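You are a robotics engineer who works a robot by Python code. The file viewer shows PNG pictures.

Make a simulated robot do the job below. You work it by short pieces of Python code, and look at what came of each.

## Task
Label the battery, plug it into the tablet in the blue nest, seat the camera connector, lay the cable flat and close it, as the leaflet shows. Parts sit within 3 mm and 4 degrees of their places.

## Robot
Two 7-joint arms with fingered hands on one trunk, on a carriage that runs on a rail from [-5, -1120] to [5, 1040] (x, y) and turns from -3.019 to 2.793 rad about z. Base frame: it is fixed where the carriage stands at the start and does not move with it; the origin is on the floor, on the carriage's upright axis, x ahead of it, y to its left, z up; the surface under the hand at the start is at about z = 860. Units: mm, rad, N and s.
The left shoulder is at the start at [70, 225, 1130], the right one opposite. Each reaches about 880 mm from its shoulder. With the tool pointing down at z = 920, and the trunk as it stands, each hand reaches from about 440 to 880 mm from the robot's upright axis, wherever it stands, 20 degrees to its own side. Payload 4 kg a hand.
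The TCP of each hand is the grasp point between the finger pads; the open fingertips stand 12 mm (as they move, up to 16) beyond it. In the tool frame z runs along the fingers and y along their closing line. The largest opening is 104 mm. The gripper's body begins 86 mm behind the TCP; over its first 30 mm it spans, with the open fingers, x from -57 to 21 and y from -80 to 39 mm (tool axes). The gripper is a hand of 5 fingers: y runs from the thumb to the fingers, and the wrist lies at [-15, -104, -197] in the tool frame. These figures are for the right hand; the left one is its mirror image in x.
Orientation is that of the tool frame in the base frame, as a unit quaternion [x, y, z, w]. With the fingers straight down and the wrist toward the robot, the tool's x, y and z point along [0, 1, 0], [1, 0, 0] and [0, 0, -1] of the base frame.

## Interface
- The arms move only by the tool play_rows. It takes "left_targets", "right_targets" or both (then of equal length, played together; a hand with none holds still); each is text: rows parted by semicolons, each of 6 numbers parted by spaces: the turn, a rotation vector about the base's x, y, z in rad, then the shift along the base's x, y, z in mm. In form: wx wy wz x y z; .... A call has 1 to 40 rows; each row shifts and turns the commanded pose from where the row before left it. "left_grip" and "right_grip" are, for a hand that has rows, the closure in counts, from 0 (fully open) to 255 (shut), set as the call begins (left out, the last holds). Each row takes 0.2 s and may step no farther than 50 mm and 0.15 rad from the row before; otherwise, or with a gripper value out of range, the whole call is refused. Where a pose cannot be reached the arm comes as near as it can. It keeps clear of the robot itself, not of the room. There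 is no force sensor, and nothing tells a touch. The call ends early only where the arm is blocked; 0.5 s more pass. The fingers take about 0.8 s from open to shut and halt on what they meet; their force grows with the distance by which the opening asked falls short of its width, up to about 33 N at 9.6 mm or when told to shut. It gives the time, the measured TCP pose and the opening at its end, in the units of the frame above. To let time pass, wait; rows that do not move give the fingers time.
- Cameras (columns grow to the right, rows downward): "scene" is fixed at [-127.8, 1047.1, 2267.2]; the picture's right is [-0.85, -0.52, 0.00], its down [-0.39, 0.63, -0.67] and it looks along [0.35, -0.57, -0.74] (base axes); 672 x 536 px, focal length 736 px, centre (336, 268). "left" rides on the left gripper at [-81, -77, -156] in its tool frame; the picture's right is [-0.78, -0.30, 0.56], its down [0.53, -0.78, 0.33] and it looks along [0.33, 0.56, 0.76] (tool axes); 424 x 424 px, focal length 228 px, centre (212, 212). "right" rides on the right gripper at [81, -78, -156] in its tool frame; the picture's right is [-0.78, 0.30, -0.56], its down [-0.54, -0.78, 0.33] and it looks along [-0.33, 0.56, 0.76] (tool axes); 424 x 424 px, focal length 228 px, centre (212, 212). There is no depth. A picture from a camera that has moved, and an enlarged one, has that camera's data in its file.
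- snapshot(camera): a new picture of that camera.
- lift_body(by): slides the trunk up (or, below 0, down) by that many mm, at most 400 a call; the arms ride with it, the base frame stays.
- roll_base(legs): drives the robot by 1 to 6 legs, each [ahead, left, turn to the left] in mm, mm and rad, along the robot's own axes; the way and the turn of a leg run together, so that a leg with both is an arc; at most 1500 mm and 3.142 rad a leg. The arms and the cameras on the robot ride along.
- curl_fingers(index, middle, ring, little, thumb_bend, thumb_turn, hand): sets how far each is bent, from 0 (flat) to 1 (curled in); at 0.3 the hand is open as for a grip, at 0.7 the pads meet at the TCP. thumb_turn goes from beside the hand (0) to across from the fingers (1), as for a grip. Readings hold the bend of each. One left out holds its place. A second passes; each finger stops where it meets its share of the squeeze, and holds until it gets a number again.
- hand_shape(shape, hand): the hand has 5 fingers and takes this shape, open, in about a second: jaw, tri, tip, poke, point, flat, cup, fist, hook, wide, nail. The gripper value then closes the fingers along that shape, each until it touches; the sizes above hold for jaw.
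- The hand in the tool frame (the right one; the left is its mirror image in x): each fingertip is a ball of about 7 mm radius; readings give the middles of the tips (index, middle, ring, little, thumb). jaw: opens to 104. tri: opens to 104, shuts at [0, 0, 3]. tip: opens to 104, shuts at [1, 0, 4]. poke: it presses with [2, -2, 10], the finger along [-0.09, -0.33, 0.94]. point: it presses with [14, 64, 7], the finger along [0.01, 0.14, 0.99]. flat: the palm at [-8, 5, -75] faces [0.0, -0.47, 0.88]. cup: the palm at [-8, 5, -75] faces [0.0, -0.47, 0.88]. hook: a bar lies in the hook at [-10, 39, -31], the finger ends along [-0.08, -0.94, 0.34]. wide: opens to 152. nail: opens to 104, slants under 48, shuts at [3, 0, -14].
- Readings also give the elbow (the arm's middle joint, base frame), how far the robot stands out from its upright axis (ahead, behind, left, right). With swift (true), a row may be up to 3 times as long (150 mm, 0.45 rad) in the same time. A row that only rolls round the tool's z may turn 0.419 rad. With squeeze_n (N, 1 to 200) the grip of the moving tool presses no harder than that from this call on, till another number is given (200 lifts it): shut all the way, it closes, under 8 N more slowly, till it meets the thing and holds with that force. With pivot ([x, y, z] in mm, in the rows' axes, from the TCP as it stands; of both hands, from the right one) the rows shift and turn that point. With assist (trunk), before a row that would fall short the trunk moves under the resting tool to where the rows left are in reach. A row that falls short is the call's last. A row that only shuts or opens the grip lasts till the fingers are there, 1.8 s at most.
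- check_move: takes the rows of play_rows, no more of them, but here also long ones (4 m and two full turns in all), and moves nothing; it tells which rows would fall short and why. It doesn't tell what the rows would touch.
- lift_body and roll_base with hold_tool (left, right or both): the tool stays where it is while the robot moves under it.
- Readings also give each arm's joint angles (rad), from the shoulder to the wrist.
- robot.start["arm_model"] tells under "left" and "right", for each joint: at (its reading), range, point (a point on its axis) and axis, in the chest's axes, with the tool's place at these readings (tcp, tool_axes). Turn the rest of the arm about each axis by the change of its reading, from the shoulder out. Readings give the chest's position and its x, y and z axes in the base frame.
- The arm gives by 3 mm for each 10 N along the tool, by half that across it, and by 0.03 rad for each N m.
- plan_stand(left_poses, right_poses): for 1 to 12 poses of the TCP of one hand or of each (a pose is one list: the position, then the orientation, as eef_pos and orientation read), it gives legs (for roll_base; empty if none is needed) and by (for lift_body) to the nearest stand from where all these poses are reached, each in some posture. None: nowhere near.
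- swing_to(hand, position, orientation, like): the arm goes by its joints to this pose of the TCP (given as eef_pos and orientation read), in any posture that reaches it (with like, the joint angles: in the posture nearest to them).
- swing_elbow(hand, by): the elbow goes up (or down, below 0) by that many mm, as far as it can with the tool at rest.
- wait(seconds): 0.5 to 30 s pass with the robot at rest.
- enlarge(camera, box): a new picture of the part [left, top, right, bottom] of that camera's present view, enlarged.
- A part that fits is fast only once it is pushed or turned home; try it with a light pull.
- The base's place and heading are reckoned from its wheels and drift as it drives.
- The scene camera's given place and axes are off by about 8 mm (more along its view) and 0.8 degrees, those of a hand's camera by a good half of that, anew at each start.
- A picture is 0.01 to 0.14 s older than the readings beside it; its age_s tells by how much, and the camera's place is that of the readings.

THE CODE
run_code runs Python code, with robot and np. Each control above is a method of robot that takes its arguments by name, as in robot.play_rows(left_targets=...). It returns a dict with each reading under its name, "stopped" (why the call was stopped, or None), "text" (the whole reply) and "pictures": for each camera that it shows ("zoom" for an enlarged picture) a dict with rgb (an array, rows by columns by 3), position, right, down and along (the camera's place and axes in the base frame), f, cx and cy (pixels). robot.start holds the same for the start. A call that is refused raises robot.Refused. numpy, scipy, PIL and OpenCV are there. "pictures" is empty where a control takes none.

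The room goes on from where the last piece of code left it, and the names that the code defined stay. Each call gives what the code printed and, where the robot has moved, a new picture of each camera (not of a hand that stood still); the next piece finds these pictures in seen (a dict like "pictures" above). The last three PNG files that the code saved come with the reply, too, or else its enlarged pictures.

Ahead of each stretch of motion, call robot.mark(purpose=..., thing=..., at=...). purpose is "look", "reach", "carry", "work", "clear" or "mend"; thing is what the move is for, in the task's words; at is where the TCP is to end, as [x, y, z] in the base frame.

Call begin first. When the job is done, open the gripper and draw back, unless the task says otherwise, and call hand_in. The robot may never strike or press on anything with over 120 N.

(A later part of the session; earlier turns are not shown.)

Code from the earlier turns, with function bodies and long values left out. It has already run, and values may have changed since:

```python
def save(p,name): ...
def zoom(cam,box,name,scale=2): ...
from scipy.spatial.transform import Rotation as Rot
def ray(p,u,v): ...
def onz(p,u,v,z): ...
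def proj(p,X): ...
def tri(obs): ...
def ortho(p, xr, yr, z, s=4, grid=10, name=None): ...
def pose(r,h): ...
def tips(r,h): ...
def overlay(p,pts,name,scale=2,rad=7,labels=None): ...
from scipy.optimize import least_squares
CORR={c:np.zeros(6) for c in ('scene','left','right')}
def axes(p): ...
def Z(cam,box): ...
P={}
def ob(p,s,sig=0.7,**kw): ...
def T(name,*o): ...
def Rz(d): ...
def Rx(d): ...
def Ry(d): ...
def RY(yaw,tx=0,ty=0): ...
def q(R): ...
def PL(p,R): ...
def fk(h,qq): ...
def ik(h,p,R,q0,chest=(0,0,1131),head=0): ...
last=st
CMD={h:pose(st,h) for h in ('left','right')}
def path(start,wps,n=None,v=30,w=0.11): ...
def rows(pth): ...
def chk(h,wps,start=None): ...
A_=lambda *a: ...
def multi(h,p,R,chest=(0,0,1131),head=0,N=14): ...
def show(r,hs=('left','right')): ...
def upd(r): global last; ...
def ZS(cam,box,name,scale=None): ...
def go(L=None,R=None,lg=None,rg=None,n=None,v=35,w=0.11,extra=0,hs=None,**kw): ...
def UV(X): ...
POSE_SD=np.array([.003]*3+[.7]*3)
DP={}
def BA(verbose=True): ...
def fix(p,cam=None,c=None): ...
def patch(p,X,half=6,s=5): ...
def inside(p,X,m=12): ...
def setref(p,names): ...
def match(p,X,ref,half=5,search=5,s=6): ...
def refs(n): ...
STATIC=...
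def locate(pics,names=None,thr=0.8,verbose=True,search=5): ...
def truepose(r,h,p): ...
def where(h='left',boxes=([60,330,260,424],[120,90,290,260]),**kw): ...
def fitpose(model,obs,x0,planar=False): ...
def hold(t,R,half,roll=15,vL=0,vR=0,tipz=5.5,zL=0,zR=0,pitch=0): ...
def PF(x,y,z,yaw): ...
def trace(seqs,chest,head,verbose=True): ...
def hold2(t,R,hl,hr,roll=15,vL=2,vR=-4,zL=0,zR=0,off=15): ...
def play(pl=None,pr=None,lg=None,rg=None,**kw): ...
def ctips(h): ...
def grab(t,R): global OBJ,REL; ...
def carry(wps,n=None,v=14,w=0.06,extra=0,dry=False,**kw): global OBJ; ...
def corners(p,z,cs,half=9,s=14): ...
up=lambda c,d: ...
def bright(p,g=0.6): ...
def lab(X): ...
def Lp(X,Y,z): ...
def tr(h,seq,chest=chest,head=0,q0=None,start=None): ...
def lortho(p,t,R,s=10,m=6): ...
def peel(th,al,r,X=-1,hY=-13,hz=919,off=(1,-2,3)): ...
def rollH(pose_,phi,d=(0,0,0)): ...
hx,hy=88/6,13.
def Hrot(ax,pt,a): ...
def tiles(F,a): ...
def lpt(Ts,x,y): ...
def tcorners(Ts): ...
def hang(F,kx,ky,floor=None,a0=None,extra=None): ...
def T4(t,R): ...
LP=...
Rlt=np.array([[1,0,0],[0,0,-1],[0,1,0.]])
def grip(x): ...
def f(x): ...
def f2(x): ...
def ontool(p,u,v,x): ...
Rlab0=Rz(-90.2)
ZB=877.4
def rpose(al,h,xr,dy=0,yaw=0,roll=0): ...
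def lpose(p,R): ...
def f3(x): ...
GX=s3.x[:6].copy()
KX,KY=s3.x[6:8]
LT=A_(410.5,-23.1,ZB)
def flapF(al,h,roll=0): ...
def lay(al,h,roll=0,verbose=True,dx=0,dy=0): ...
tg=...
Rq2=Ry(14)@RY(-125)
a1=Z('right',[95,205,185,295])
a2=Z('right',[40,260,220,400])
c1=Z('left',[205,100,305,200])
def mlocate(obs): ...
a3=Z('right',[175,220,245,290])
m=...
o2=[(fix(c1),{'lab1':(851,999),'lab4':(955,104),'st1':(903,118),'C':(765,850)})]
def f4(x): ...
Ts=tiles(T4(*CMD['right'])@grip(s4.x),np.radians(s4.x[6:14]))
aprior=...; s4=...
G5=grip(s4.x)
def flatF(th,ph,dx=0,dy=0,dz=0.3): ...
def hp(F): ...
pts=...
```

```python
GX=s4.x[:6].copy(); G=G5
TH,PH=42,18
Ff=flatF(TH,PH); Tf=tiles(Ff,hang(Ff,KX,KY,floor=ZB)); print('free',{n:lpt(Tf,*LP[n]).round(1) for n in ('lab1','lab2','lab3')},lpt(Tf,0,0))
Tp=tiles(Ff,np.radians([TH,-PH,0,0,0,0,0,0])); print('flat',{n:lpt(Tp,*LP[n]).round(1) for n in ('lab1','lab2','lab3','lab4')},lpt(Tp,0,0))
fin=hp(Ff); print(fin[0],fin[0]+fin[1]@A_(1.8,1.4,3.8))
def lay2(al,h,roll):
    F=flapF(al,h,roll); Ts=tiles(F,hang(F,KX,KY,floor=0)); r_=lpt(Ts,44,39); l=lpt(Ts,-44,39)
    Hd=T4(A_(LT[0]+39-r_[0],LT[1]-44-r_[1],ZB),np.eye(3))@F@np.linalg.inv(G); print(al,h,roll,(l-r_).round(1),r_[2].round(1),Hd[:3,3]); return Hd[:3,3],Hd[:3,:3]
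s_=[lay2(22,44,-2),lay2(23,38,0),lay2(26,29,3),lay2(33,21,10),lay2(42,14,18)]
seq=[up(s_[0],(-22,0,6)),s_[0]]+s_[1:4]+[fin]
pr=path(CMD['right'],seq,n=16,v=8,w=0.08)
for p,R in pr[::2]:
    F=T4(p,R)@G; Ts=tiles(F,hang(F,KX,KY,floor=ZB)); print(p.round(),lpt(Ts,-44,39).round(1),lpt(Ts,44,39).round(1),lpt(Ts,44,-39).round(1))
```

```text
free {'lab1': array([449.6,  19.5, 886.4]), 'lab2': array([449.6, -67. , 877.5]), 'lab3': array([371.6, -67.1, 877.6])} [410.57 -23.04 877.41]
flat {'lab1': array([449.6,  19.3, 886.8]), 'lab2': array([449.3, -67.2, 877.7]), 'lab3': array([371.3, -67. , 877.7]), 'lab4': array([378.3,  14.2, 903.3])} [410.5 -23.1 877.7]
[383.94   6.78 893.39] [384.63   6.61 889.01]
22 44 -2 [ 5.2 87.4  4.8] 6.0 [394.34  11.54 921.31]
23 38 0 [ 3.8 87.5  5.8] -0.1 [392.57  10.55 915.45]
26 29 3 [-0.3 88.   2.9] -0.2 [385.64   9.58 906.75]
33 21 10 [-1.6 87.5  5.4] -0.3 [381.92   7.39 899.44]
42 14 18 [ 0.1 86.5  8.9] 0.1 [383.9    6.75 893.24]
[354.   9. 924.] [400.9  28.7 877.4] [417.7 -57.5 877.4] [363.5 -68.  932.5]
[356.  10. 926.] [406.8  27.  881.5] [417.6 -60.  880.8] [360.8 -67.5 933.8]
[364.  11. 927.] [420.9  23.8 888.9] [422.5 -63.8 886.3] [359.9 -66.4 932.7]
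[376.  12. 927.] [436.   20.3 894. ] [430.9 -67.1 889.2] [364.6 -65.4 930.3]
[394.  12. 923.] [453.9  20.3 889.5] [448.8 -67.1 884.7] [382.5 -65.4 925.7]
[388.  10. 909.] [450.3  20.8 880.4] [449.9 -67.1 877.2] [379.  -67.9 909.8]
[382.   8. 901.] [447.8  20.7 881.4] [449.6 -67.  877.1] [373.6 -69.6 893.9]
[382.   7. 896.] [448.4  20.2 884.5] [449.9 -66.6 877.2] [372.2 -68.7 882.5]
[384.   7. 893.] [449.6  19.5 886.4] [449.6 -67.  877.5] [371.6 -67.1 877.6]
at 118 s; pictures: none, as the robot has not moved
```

```python
robot.mark(purpose='mend',thing='label',at=[float(v) for v in fin[0]])
pl=[CMD['left']]*9+path(CMD['left'],[lpose((428,-23,910),Rq2),lpose((415,-24,892),Rq2)],n=7)
ck=robot.check_move(left_targets=rows(pl),right_targets=rows(pr))['text']; print(len(pl),len(pr),ck)
if ck.startswith('every'):
    r=play(pl,pr)
    a=Z('right',[60,150,280,370]); c=Z('left',[140,100,320,280])
    overlay(bright(fix(a)),tg,'a.png',2.5,rad=1); overlay(bright(fix(c)),tg,'c.png',2.5,rad=1)
```

```text
17 17 every row is in reach
left fingertips at the last pose, as now bent (base frame): [[418.0, -24.0, 898.0], [488.0, 19.0, 940.0], [503.0, 13.0, 942.0], [514.0, 6.0, 944.0], [437.0, 4.0, 920.0]]
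right fingertips at the last pose, as now bent (base frame): [[385.0, 7.0, 889.0], [355.0, 5.0, 942.0], [360.0, 15.0, 956.0], [362.0, 23.0, 966.0], [391.0, 5.0, 896.0]]
t 121.5 stopped None
left [463.3  17.8 888. ] err [ 0.72 -0.98  0.13] [-0.12 -0.12 -0.29] gap 95.9 q [1.073, 0.326, -1.433, 1.154, 1.97, -1.408, -1.438] elbow [360.5, 315.3, 1137.8]
   tips [[-13.0, 61.4, 0.2], [10.5, -6.6, -56.3], [24.7, -9.9, -62.6], [37.1, -9.2, -66.9], [-16.8, 31.0, -26.1]] [0.29, 1.0, 1.0, 1.0, 1.0, 0.87]
right [384.1   6.4 896.6] err [ 0.16 -0.38  3.21] [ 0.08 -0.12 -0.14] gap 0.0 q [1.248, 0.508, -1.883, 2.093, 0.899, -0.881, -0.948] elbow [359.0, -373.8, 1187.1]
   tips [[1.5, 2.3, 2.9], [-8.0, -1.6, -58.0], [-25.5, -4.1, -64.0], [-37.4, -6.0, -71.2], [0.0, -7.2, 2.2]] [0.71, 1.0, 1.0, 1.0, 0.69, 1.0]
at 121 s; pictures: scene, right, left, a.png, c.png
```

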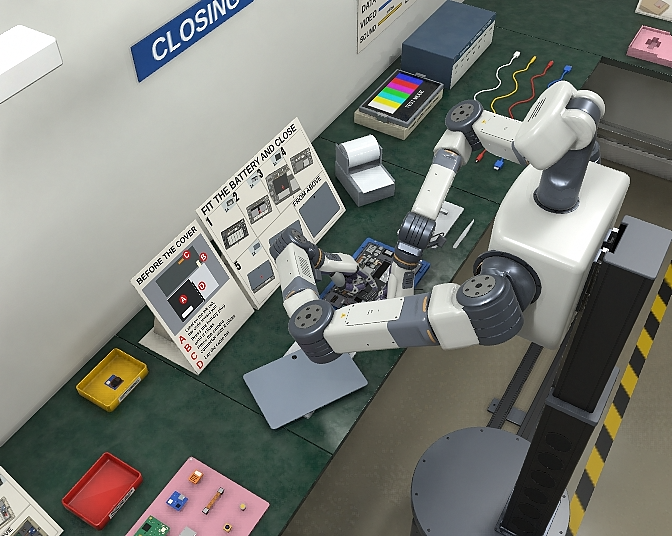

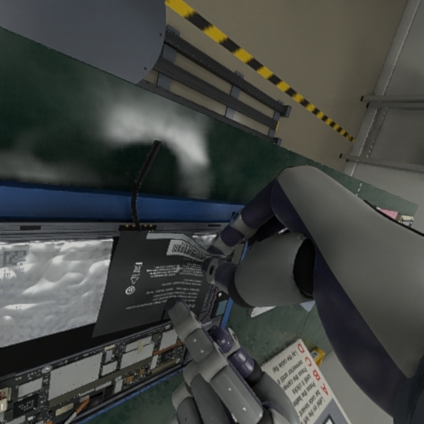

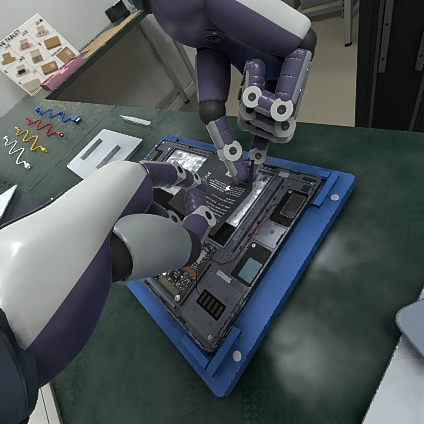

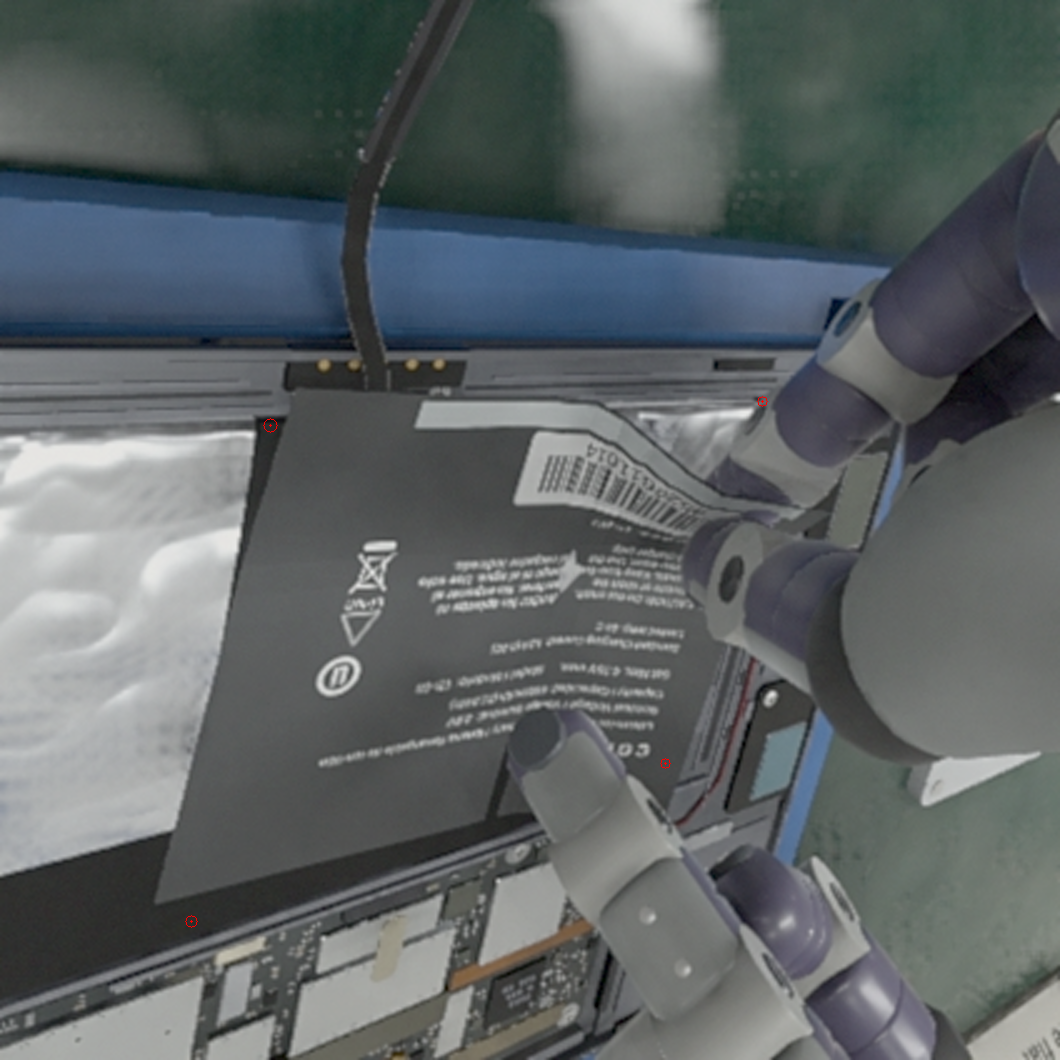

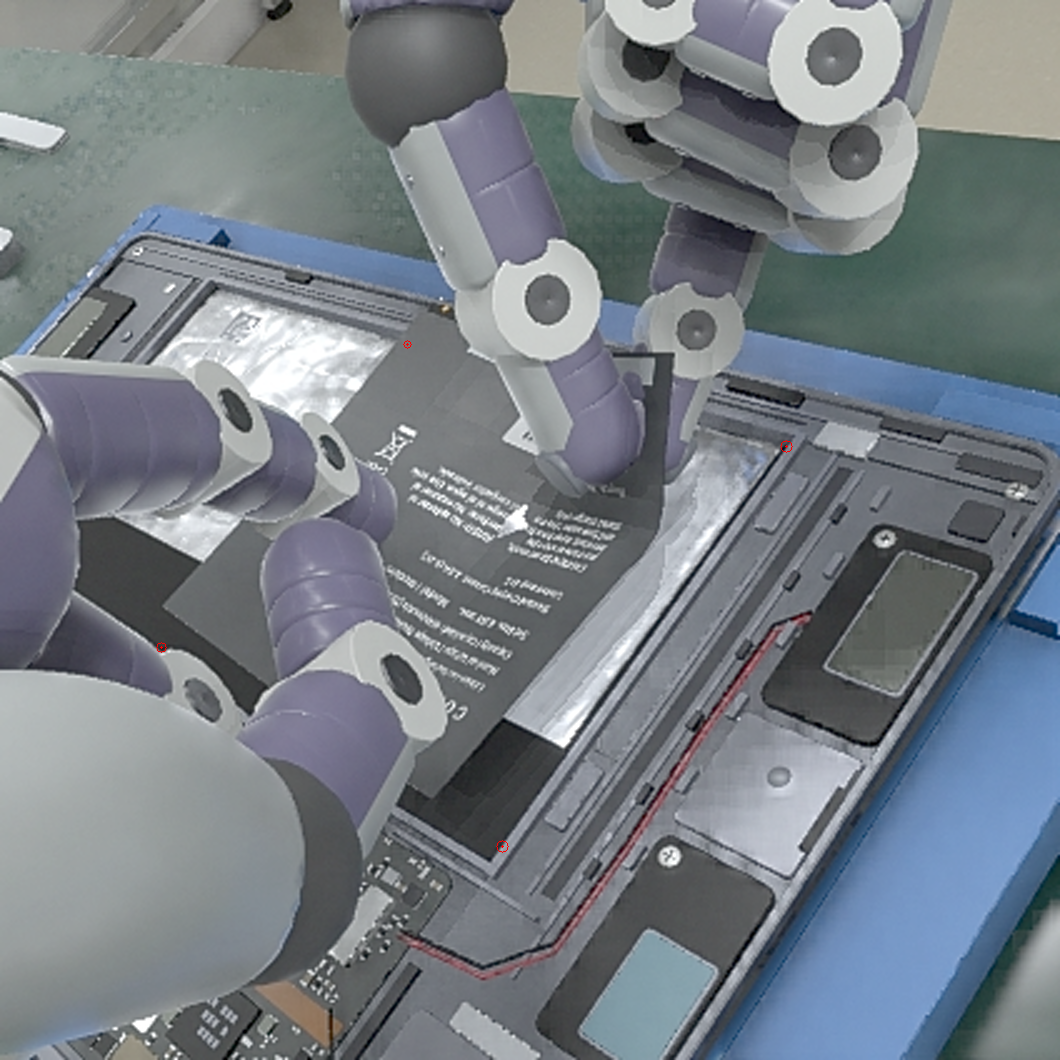

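```python
print(last['chest position'],last['chest axes'])
locate([Z('left',[180,260,290,370]),Z('left',[260,150,370,260]),Z('left',[140,120,240,220])],search=7)
a1=Z('right',[80,215,220,355]); a3=Z('right',[165,215,245,295]); c1=Z('left',[160,140,280,260])
overlay(bright(fix(a1)),pts+tg,'a.png',2.5,rad=1); overlay(bright(fix(a3)),[],'b.png',2.5,rad=1); overlay(bright(fix(c1)),tg,'c.png',2.5,rad=1)
print({k:(proj(fix(a1),P[k])*2.5).round() for k in STATIC if k in P and inside(fix(a1),P[k])})
```

```text
[0.2, -0.7, 1290.6] [[1.0, 0.0, 0.0001], [0.0, 1.0, 0.0], [-0.0001, 0.0, 1.0]]
7 pts [('ndotFL', 0.3), ('scrK', 1.6), ('dimple1', 2.7), ('dimple2', 2.0), ('dimple3', 2.7), ('ndotNL', 9.0), ('scrI', 2.3)] [ 2.96 -0.09 -0.35] [ 0.45  9.54 -1.24]
Traceback (most recent call last):
  File "code112", line 4, in <module>
    overlay(bright(fix(a1)),pts+tg,'a.png',2.5,rad=1); overlay(bright(fix(a3)),[],'b.png',2.5,rad=1); overlay(bright(fix(c1)),tg,'c.png',2.5,rad=1)
                            ~~~^~~
TypeError: unsupported operand type(s) for +: 'dict' and 'list'
at 121 s; pictures: 365_zoom.png, 366_zoom.png, 367_zoom.png
```

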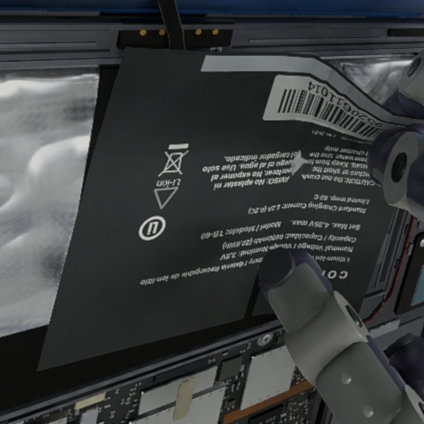

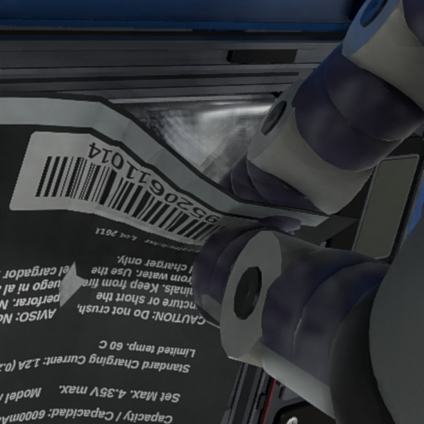

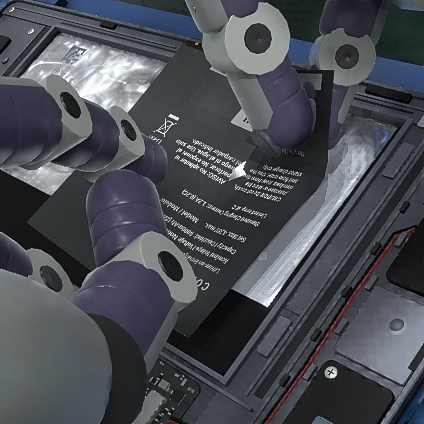

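```python
DP.pop(('left',tuple(np.round(c1['position'],1))),None)
SP=[P[k] for k in STATIC if k in P]
c2=Z('left',[130,130,390,390])
overlay(bright(fix(a1)),SP+tg,'a.png',2.5,rad=1); overlay(bright(fix(c2)),SP,'b.png',2.5,rad=1); overlay(bright(fix(c1)),tg,'c.png',2.5,rad=1)
for p in (a1,c2): print({k:(proj(fix(p),P[k])*2.5).round().tolist() for k in STATIC if k in P and inside(fix(p),P[k])})
```

```text
{'scrG': [665.0, 839.0], 'scrK': [988.0, 1003.0], 'scrH': [540.0, 120.0], 'scrI': [332.0, 127.0], 'dimple1': [874.0, 1020.0], 'dimple2': [909.0, 901.0], 'dimple3': [1005.0, 860.0]}
{'ndotNR': [110.0, 65.0], 'ndotNL': [837.0, 273.0], 'ndotFL': [439.0, 920.0], 'scrA': [138.0, 52.0], 'scrB': [160.0, 77.0], 'scrC': [75.0, 144.0], 'scrF': [79.0, 319.0], 'scrG': [269.0, 443.0], 'scrFL': [195.0, 685.0], 'scrM': [85.0, 498.0], 'scrJ': [747.0, 218.0], 'scrK': [329.0, 846.0], 'scrN': [656.0, 252.0], 'scrH': [388.0, 119.0], 'scrI': [339.0, 105.0], 'dimple1': [268.0, 727.0], 'dimple2': [331.0, 637.0], 'dimple3': [399.0, 692.0]}
at 121 s; pictures: a.png, b.png, c.png
```

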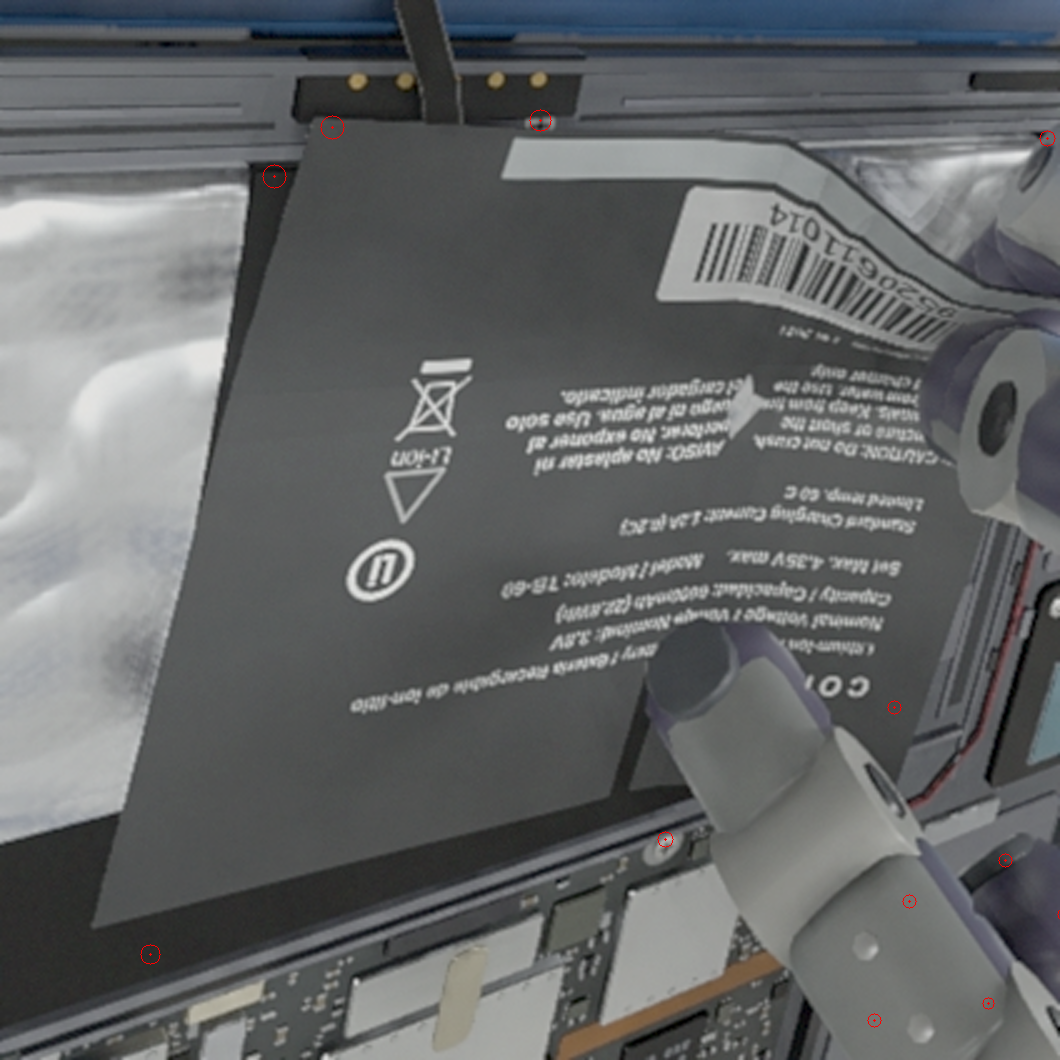

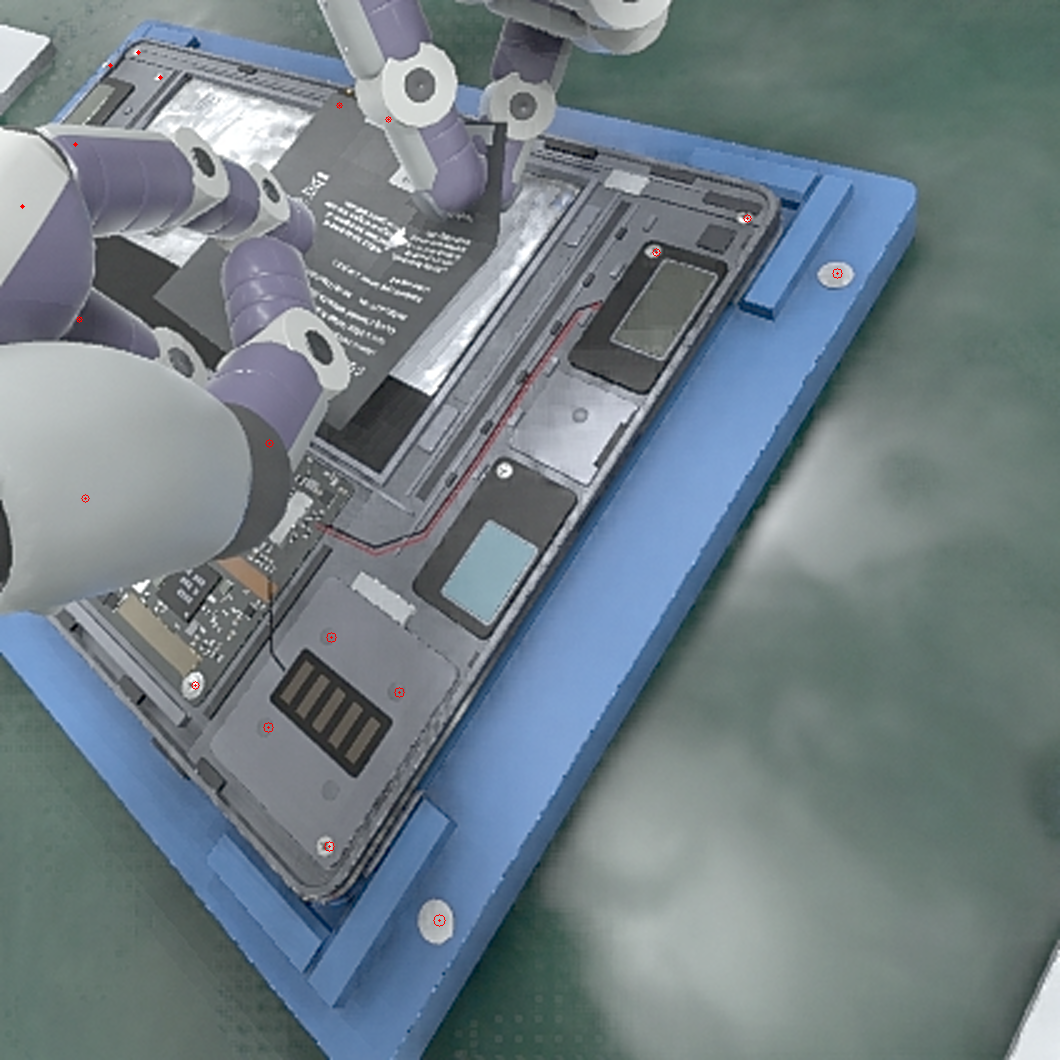

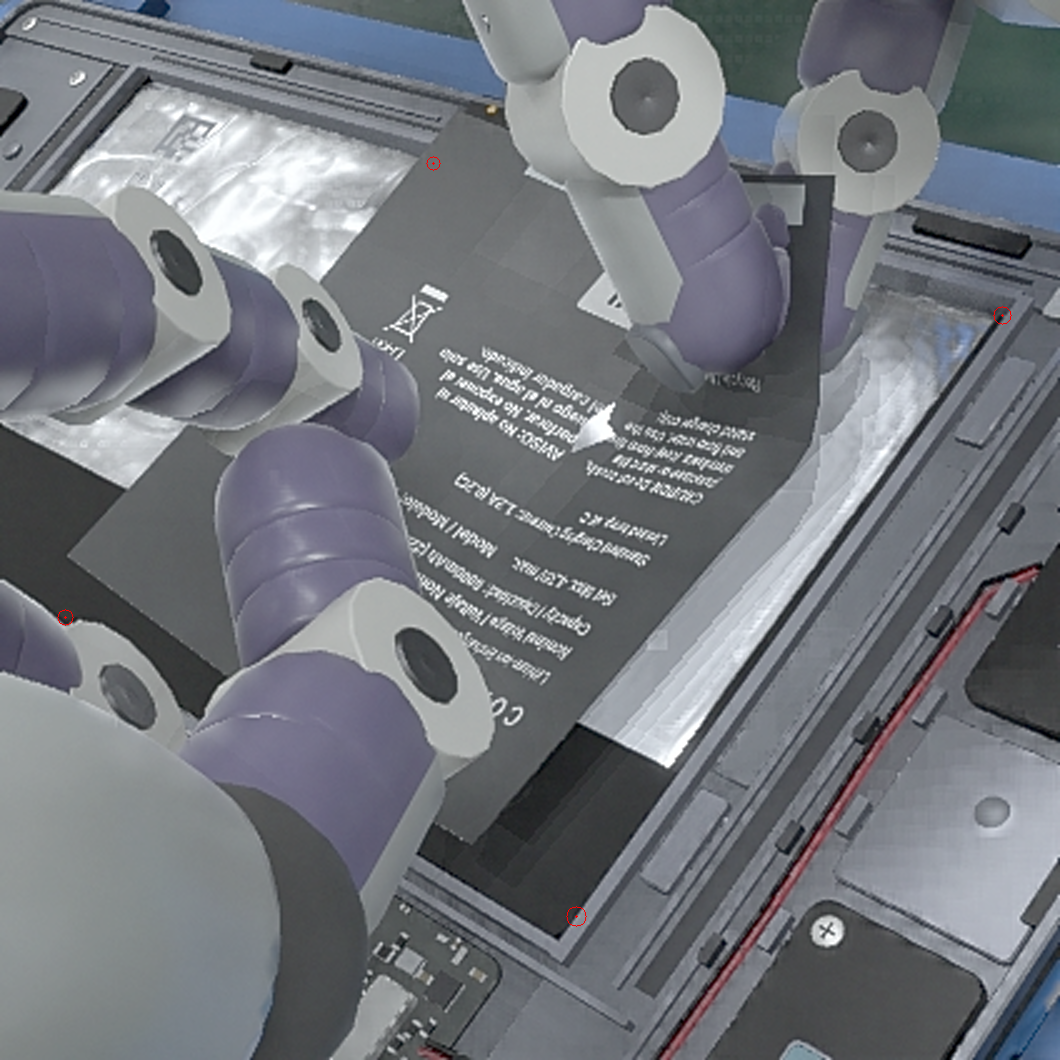

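```python
mlocate([(c2,2.5,{'scrA':(137,52),'scrB':(159,77),'ndotNL':(835,274),'ndotFL':(436,921),'scrJ':(745,218),'scrN':(654,251),'scrK':(326,846),'scrFL':(192,685)})])
a4=Z('right',[0,200,200,400]); overlay(bright(fix(a4)),SP,'a.png',2.5,rad=1)
print({k:(proj(fix(a4),P[k])*2.5).round().tolist() for k in STATIC if k in P and inside(fix(a4),P[k])})
mlocate([(a1,2.5,{'scrG':(662,847),'scrH':(540,123)})])
m={'lab2':T('lab2',(a1,2.5,92,928),(c1,2.5,67,556)),'lab3':T('lab3',(a1,2.5,314,117),(c1,2.5,465,104)),'lab4':T('lab4',(a3,2.5,897,545),(c1,2.5,834,177)),'bar':T('bar',(a1,2.5,446,366),(c1,2.5,435,293))}
print('li',onz(fix(a1),380/2.5,570/2.5,ZB+.3))
LP['bar']=(25,-15)
o2=[(fix(c1),{'lab1':(472,845),'kink':(812,440)}),(fix(a1),{'li':(380,570),'st2':(513,139),'bcTR':(655,301),'C':(858,686)})]
def f5(x):
    R=Rlab0@Rot.from_euler('ZYX',x[3:6],degrees=True).as_matrix(); C=T4(x[:3],R); a=np.radians(x[6:14])
    F=C@Hrot(1,A_(-hx,0,0),-a[1])@Hrot(0,A_(0,-hy,0),-a[0]); Ts=tiles(F,a); f5.F=F; f5.Ts=Ts
    return np.concatenate([lpt(Ts,*LP[n])-v for n,v in m.items()]+[(proj(p,lpt(Ts,*LP[n]))-np.array(uv)/2.5)/3 for p,d in o2 for n,uv in d.items()]+[x[8:14]/5])
s5=least_squares(f5,np.r_[LT,0,0,0,42,-18,np.zeros(6)]); print(s5.x,f5(s5.x).round(1))
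print({n:lpt(f5.Ts,*LP[n]).round(1) for n in ('lab1','lab2','lab3','lab4')},lpt(f5.Ts,-14,-12))
tp,tR=truepose(last,'right',a1); print(tp-CMD['right'][0])
G6=np.linalg.inv(T4(tp,tR))@f5.F; print(np.degrees(Rot.from_matrix(G6[:3,:3]@Rlt.T).as_rotvec()),GX[3:],(np.linalg.inv(G6)@A_(.4,-2.5,3.6,1))[:3],GX[:3])
```

```text
[ 0.03  0.04 -0.08] [0.31 0.12 0.14] [-0.  -0.2  0.   0.1  0.  -0.6 -0.  -0.4 -0.1  0.1  0.1  0.7 -0.1  0.3  0.1  0.1  0.1  0.1 -0.2  0.2  0.1  0.1]
{'scrF': [254.0, 889.0], 'scrG': [889.0, 667.0], 'scrFL': [942.0, 847.0], 'scrM': [630.0, 939.0], 'scrH': [802.0, 164.0], 'scrI': [657.0, 169.0]}
[ 0.2   0.04 -0.14] [-0.31  0.22  0.64] [ 0.1 -0.2 -0.1  0.1  0.6  0.1 -0.4 -0.2  0.2  0.5]
lab2 [442.55 -72.49 878.46] [0.02 0.02]
lab3 [364.08 -65.57 880.84] [0.72 0.72]
lab4 [378.79  14.38 904.35] [0.24 0.24]
bar [390.4  -49.22 878.4 ] [0.05 0.05]
li [411.63 -51.52 877.7 ]
[407.25 -25.25 878.25  -4.66   0.15  -0.76  42.37 -18.    -1.22   0.79   0.2   -0.    -3.1    0.4 ] [-0.2  0.1 -0.   0.6 -0.2 -0.2 -0.2  0.   0.2 -0.2  0.3  0.3  0.4 -0.3 -0.2  0.2  0.3 -0.1  0.2 -0.4 -0.3  0.4 -0.5  0.3 -0.2  0.2  0.  -0.  -0.6
  0.1]
{'lab1': array([449.8,  13.7, 887.3]), 'lab2': array([442.4, -72.4, 878.4]), 'lab3': array([364.7, -65.8, 880.7]), 'lab4': array([378.6,  14.4, 904.5])} [396.48 -10.28 878.45]
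[-0.02  0.05  2.48]
[  8.69  -5.57 -19.74] [  7.95  -8.68 -23.33] [-33.12 -26.75   1.28] [-32.1 -26.3  -0. ]
at 121 s; pictures: a.png
```

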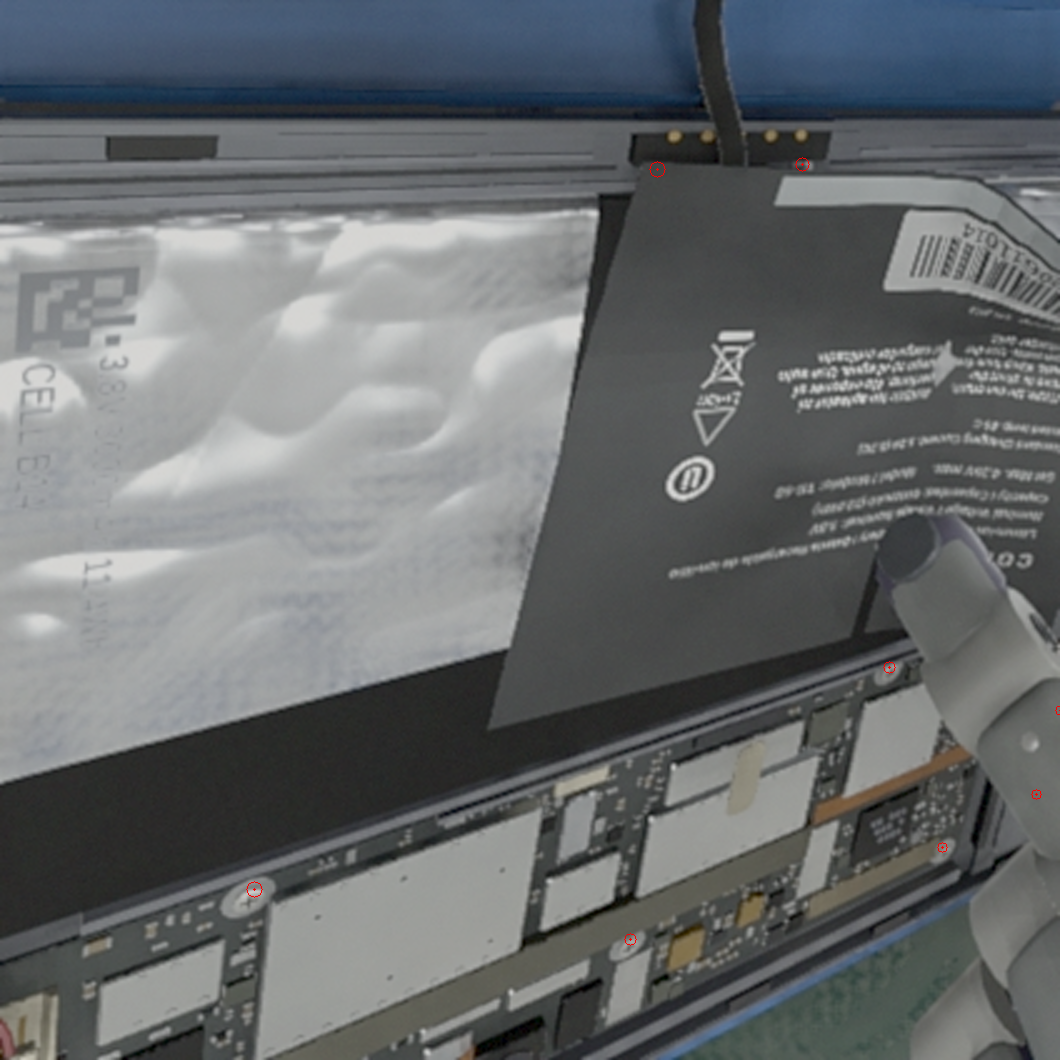

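```python
G=G6
def hp(F): Hd=F@np.linalg.inv(G); return Hd[:3,3],Hd[:3,:3]
fin=hp(flatF(42,18,dz=1.8)); print(fin[0],fin[0]-CMD['right'][0],np.degrees(Rot.from_matrix(fin[1]@CMD['right'][1].T).as_rotvec()))
r=go(R=[up(CMD['right'],(0,0,4)),fin],n=6)
a1=Z('right',[70,205,220,355]); c1=Z('left',[160,140,280,260])
overlay(bright(fix(a1)),SP+tg,'a.png',2.5,rad=1); overlay(bright(fix(c1)),SP+tg,'c.png',2.5,rad=1)
```

```text
[384.34   7.06 896.31] [0.4  0.27 2.93] [-0.16 -1.17  4.65]
rows 6
t 122.8 stopped None
right [383.4   6.5 897.3] err [-0.94 -0.56  0.99] [0.04 0.2  0.06] gap 0.0 q [1.274, 0.511, -1.904, 2.091, 0.939, -0.853, -1.045] elbow [360.5, -375.4, 1196.1]
   tips [[1.5, 2.3, 2.9], [-8.0, -1.6, -58.0], [-25.5, -4.1, -64.0], [-37.4, -6.0, -71.2], [0.0, -7.2, 2.2]] [0.71, 1.0, 1.0, 1.0, 0.69, 1.0]
at 123 s; pictures: scene, right, a.png, c.png
```

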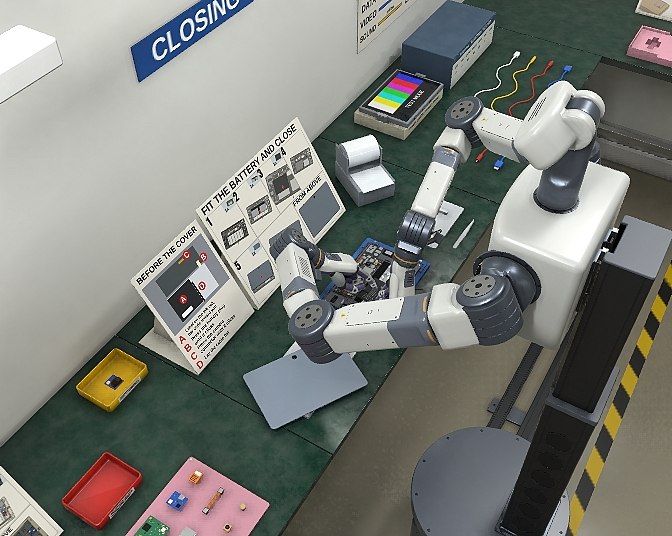

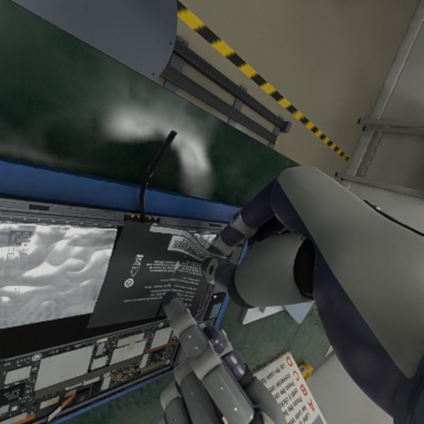

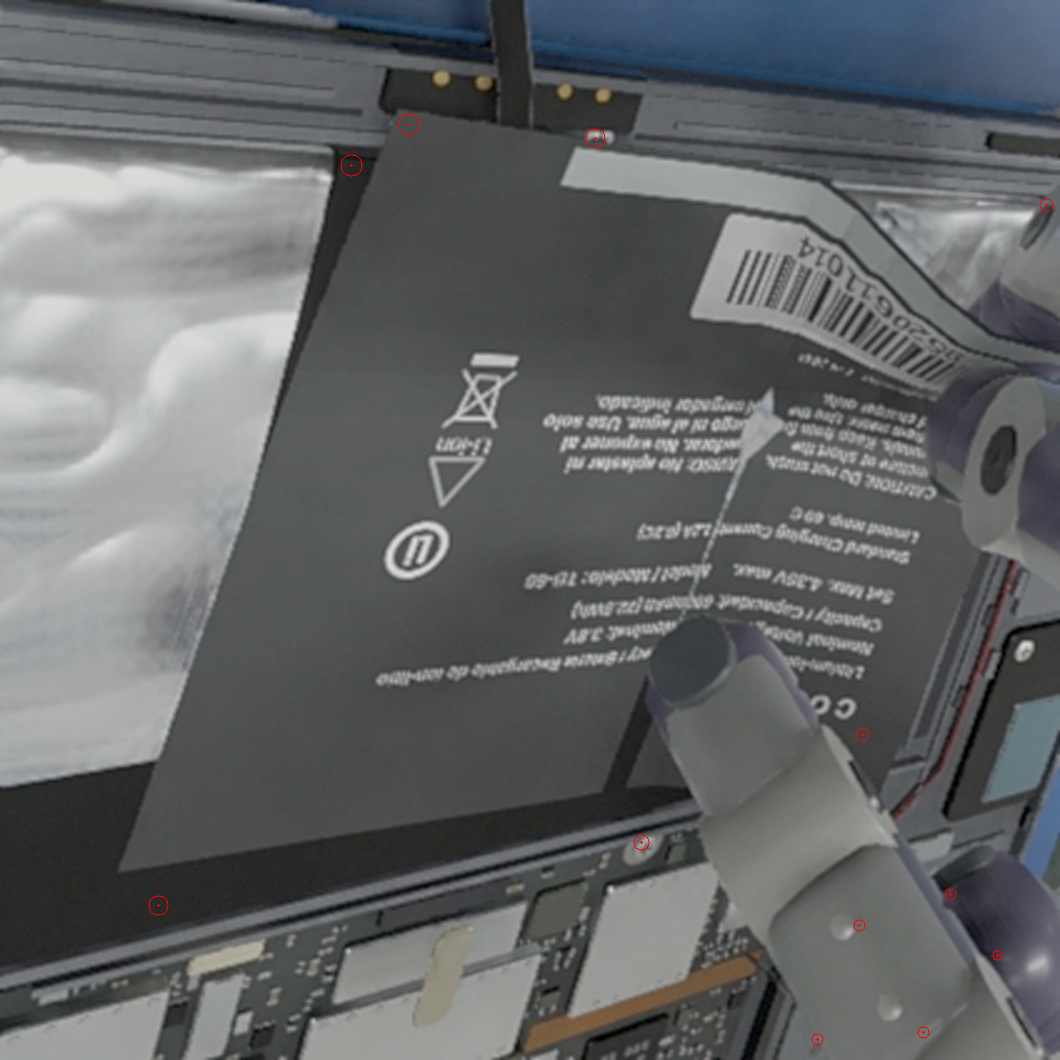

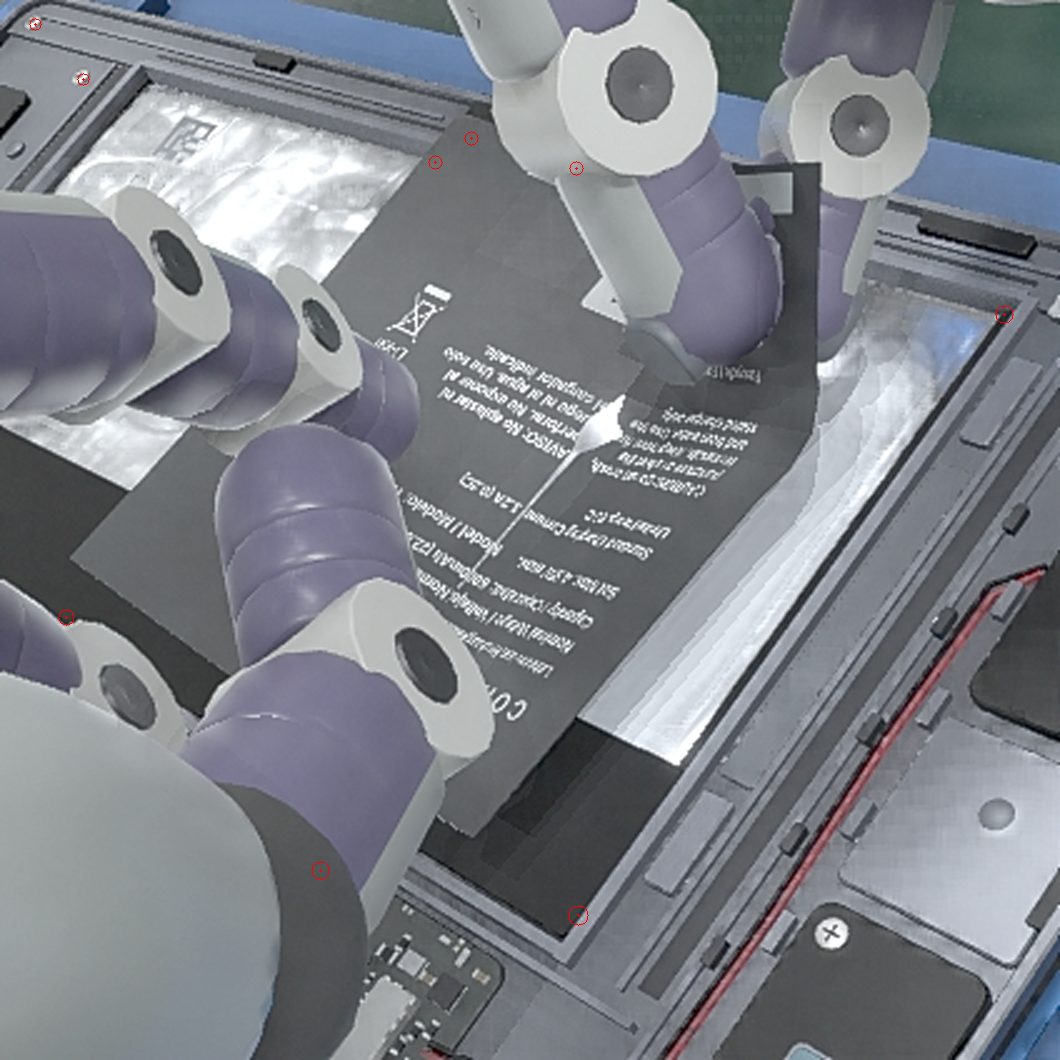

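```python
robot.mark(purpose='mend',thing='label',at=[float(v) for v in CMD['right'][0]+A_(3,-3,8)])
PT=A_(-13.3,61.8,7.3); Rq3=Ry(7)@RY(-118)
WL=[lpose((424,-55,897),Rq3),lpose((424,-85,886),Rq3),lpose((424,-85,872),Rq3)+(5,)]
ck=chk('left',WL)['text']
if ck.startswith('every'):
    r=go(L=WL,n=9)
    r=go(R=[up(CMD['right'],(2,-2,6))],n=4)
    a1=Z('right',[20,170,240,390]); c1=Z('left',[160,110,340,290])
    overlay(bright(fix(a1)),SP+tg,'a.png',2.5,rad=1); overlay(bright(fix(c1)),SP+tg,'c.png',2.5,rad=1)
```

```text
every row is in reach
left fingertips at the last pose, as now bent (base frame): [[425.0, -85.0, 879.0], [484.0, -35.0, 929.0], [500.0, -40.0, 933.0], [511.0, -45.0, 936.0], [438.0, -56.0, 903.0]]
rows 9
t 125.1 stopped None
left [465.3 -37.2 878.4] err [-0.04 -0.52  4.12] [-0.66  0.37 -0.25] gap 0.0 q [1.072, 0.276, -1.464, 1.23, 1.859, -1.199, -1.267] elbow [365.1, 297.3, 1131.2]
   tips [[-13.7, 64.2, -0.1], [10.5, -6.6, -56.3], [24.7, -9.9, -62.6], [37.1, -9.2, -66.9], [-16.8, 31.0, -26.1]] [0.28, 1.0, 1.0, 1.0, 1.0, 0.87]
rows 4
t 126.4 stopped None
right [385.3   5.3 903.2] err [-1.04  0.24  0.89] [0.04 0.2  0.06] gap 0.0 q [1.292, 0.52, -1.897, 2.101, 0.963, -0.857, -1.052] elbow [359.4, -376.5, 1198.3]
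   tips [[1.7, 3.0, 4.6], [-8.0, -1.6, -58.0], [-25.5, -4.1, -64.0], [-37.4, -6.0, -71.2], [1.4, -6.9, 2.4]] [0.71, 1.0, 1.0, 1.0, 0.69, 1.0]
at 126 s; pictures: scene, right, left, a.png, c.png
```

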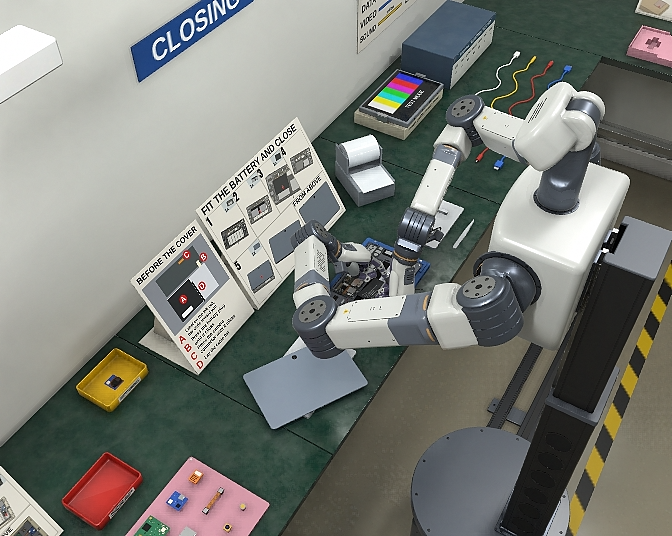

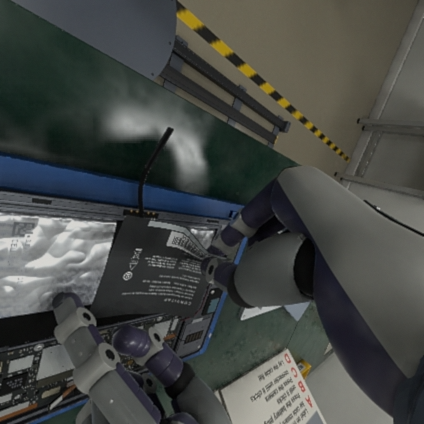

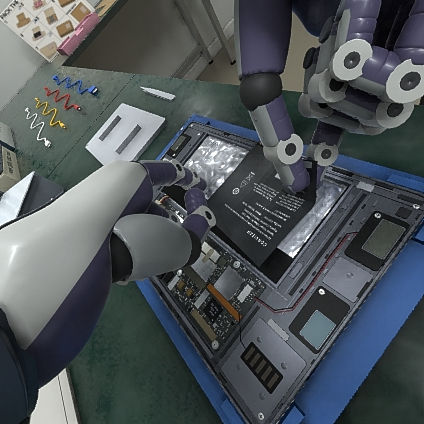

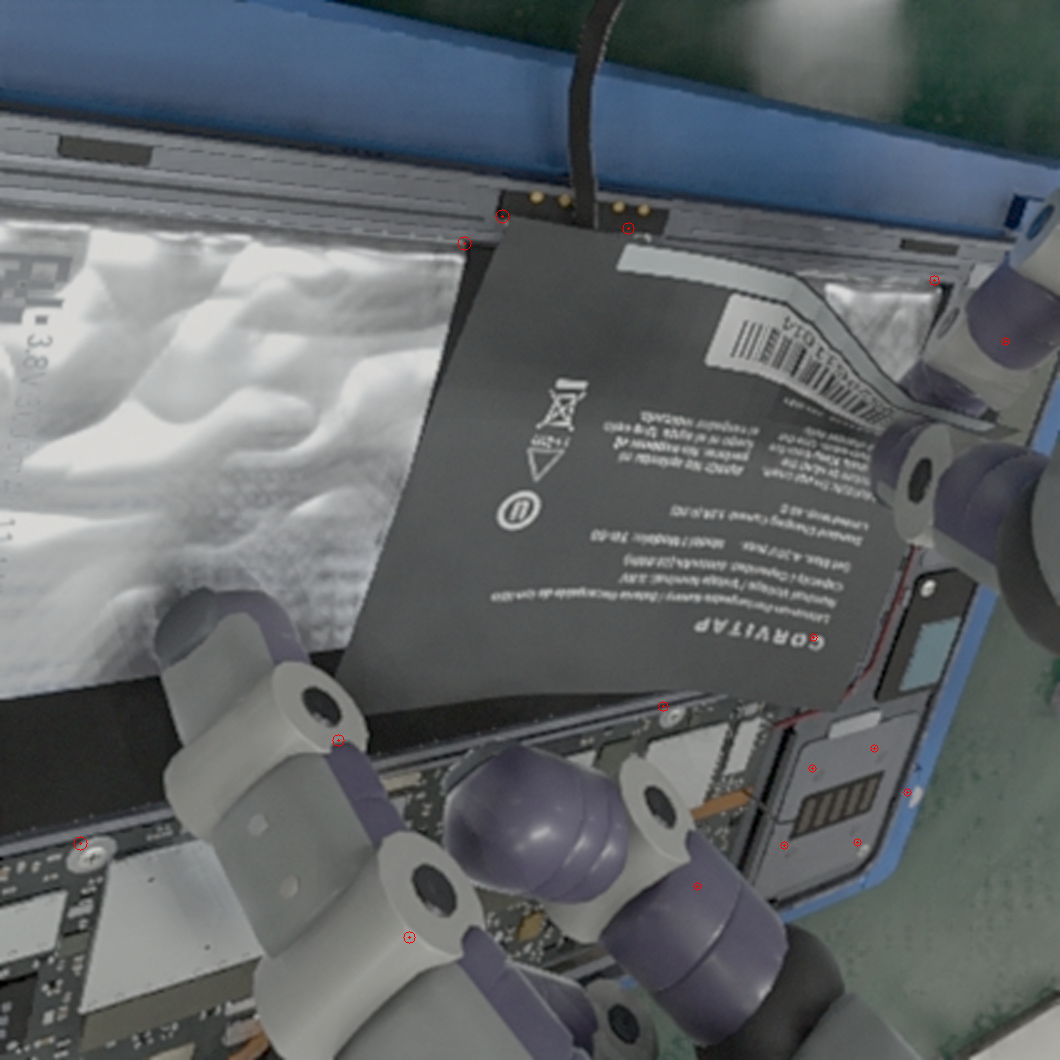

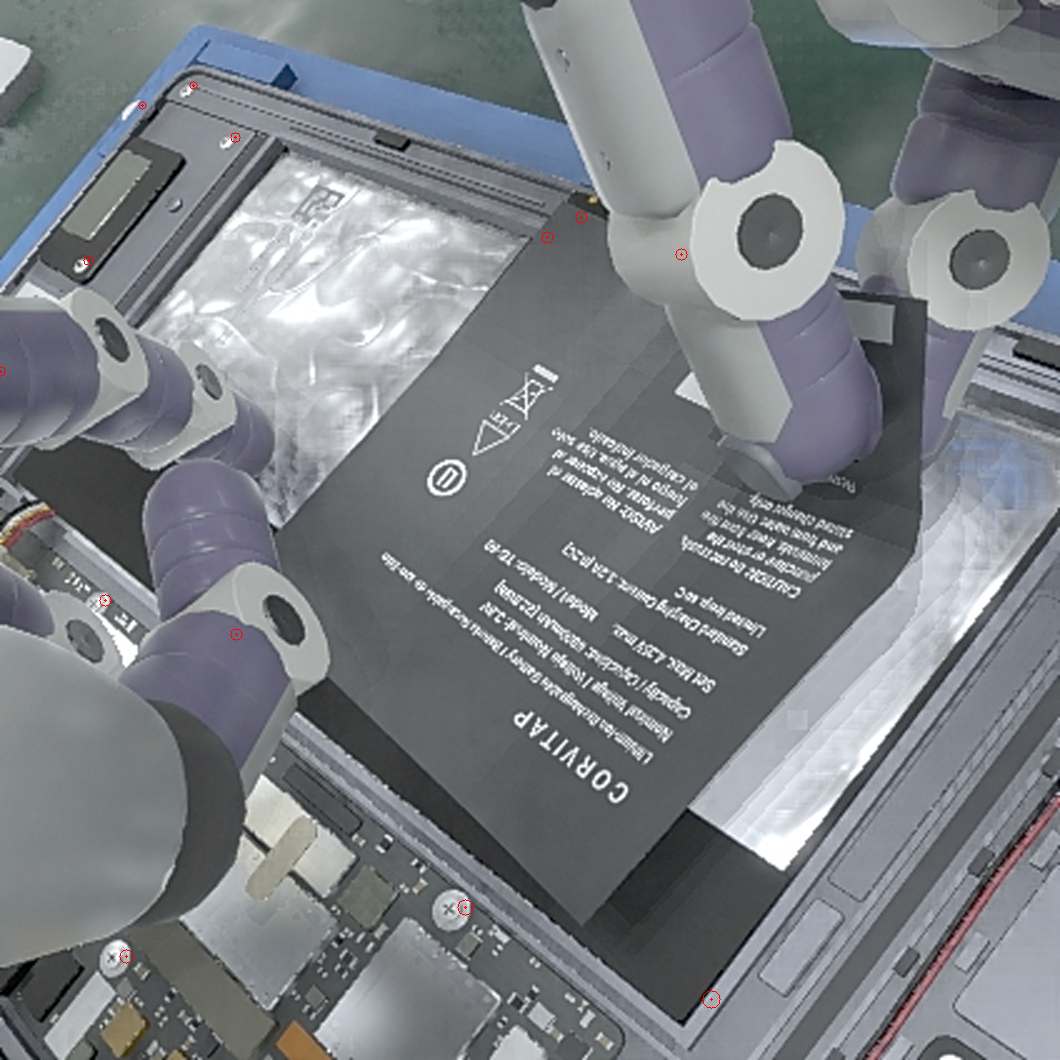

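```python
print({k:(proj(fix(a1),P[k])*2.5).round().tolist() for k in STATIC if k in P and inside(fix(a1),P[k])})
mlocate([(a1,2.5,{'scrG':(672,715),'scrH':(642,238),'scrF':(92,855),'ndotFL':(914,796),'scrK':(864,848)})])
mlocate([(c1,2.5,{'scrA':(186,90),'scrB':(226,141),'scrC':(80,265),'scrG':(449,909),'scrM':(113,958),'scrF':(94,603)})])
a2=Z('right',[80,200,220,340]); a3=Z('right',[165,215,245,295]); c2=Z('left',[200,135,330,275])
overlay(bright(fix(a2)),[],'a.png',2.5); overlay(bright(fix(a3)),[],'b.png',2.5); overlay(bright(fix(c2)),[],'c.png',2.5)
```

```text
{'ndotFL': [907.0, 792.0], 'scrF': [80.0, 843.0], 'scrG': [663.0, 706.0], 'scrFL': [697.0, 886.0], 'scrM': [409.0, 937.0], 'scrK': [857.0, 842.0], 'scrN': [1005.0, 341.0], 'scrH': [628.0, 228.0], 'scrI': [502.0, 216.0], 'dimple1': [784.0, 845.0], 'dimple2': [812.0, 768.0], 'dimple3': [874.0, 748.0]}
[-0.09  0.03 -0.09] [-2.08 -1.69  0.33] [ 0.7 -0.5 -0.8 -0.1  0.2 -0.  -0.1  0.8 -0.2  0.1 -0.2  0.1 -0.3 -1.5 -1.2  0.2]
[ 0.13 -0.01 -0.08] [ 1.87 -0.05 -0.77] [-0.3 -0.   0.1  0.5 -0.2 -1.   0.3  0.2 -0.2 -0.2  0.3  0.2  0.4 -0.  -0.2  1.3 -0.  -0.5]
at 126 s; pictures: a.png, b.png, c.png
```

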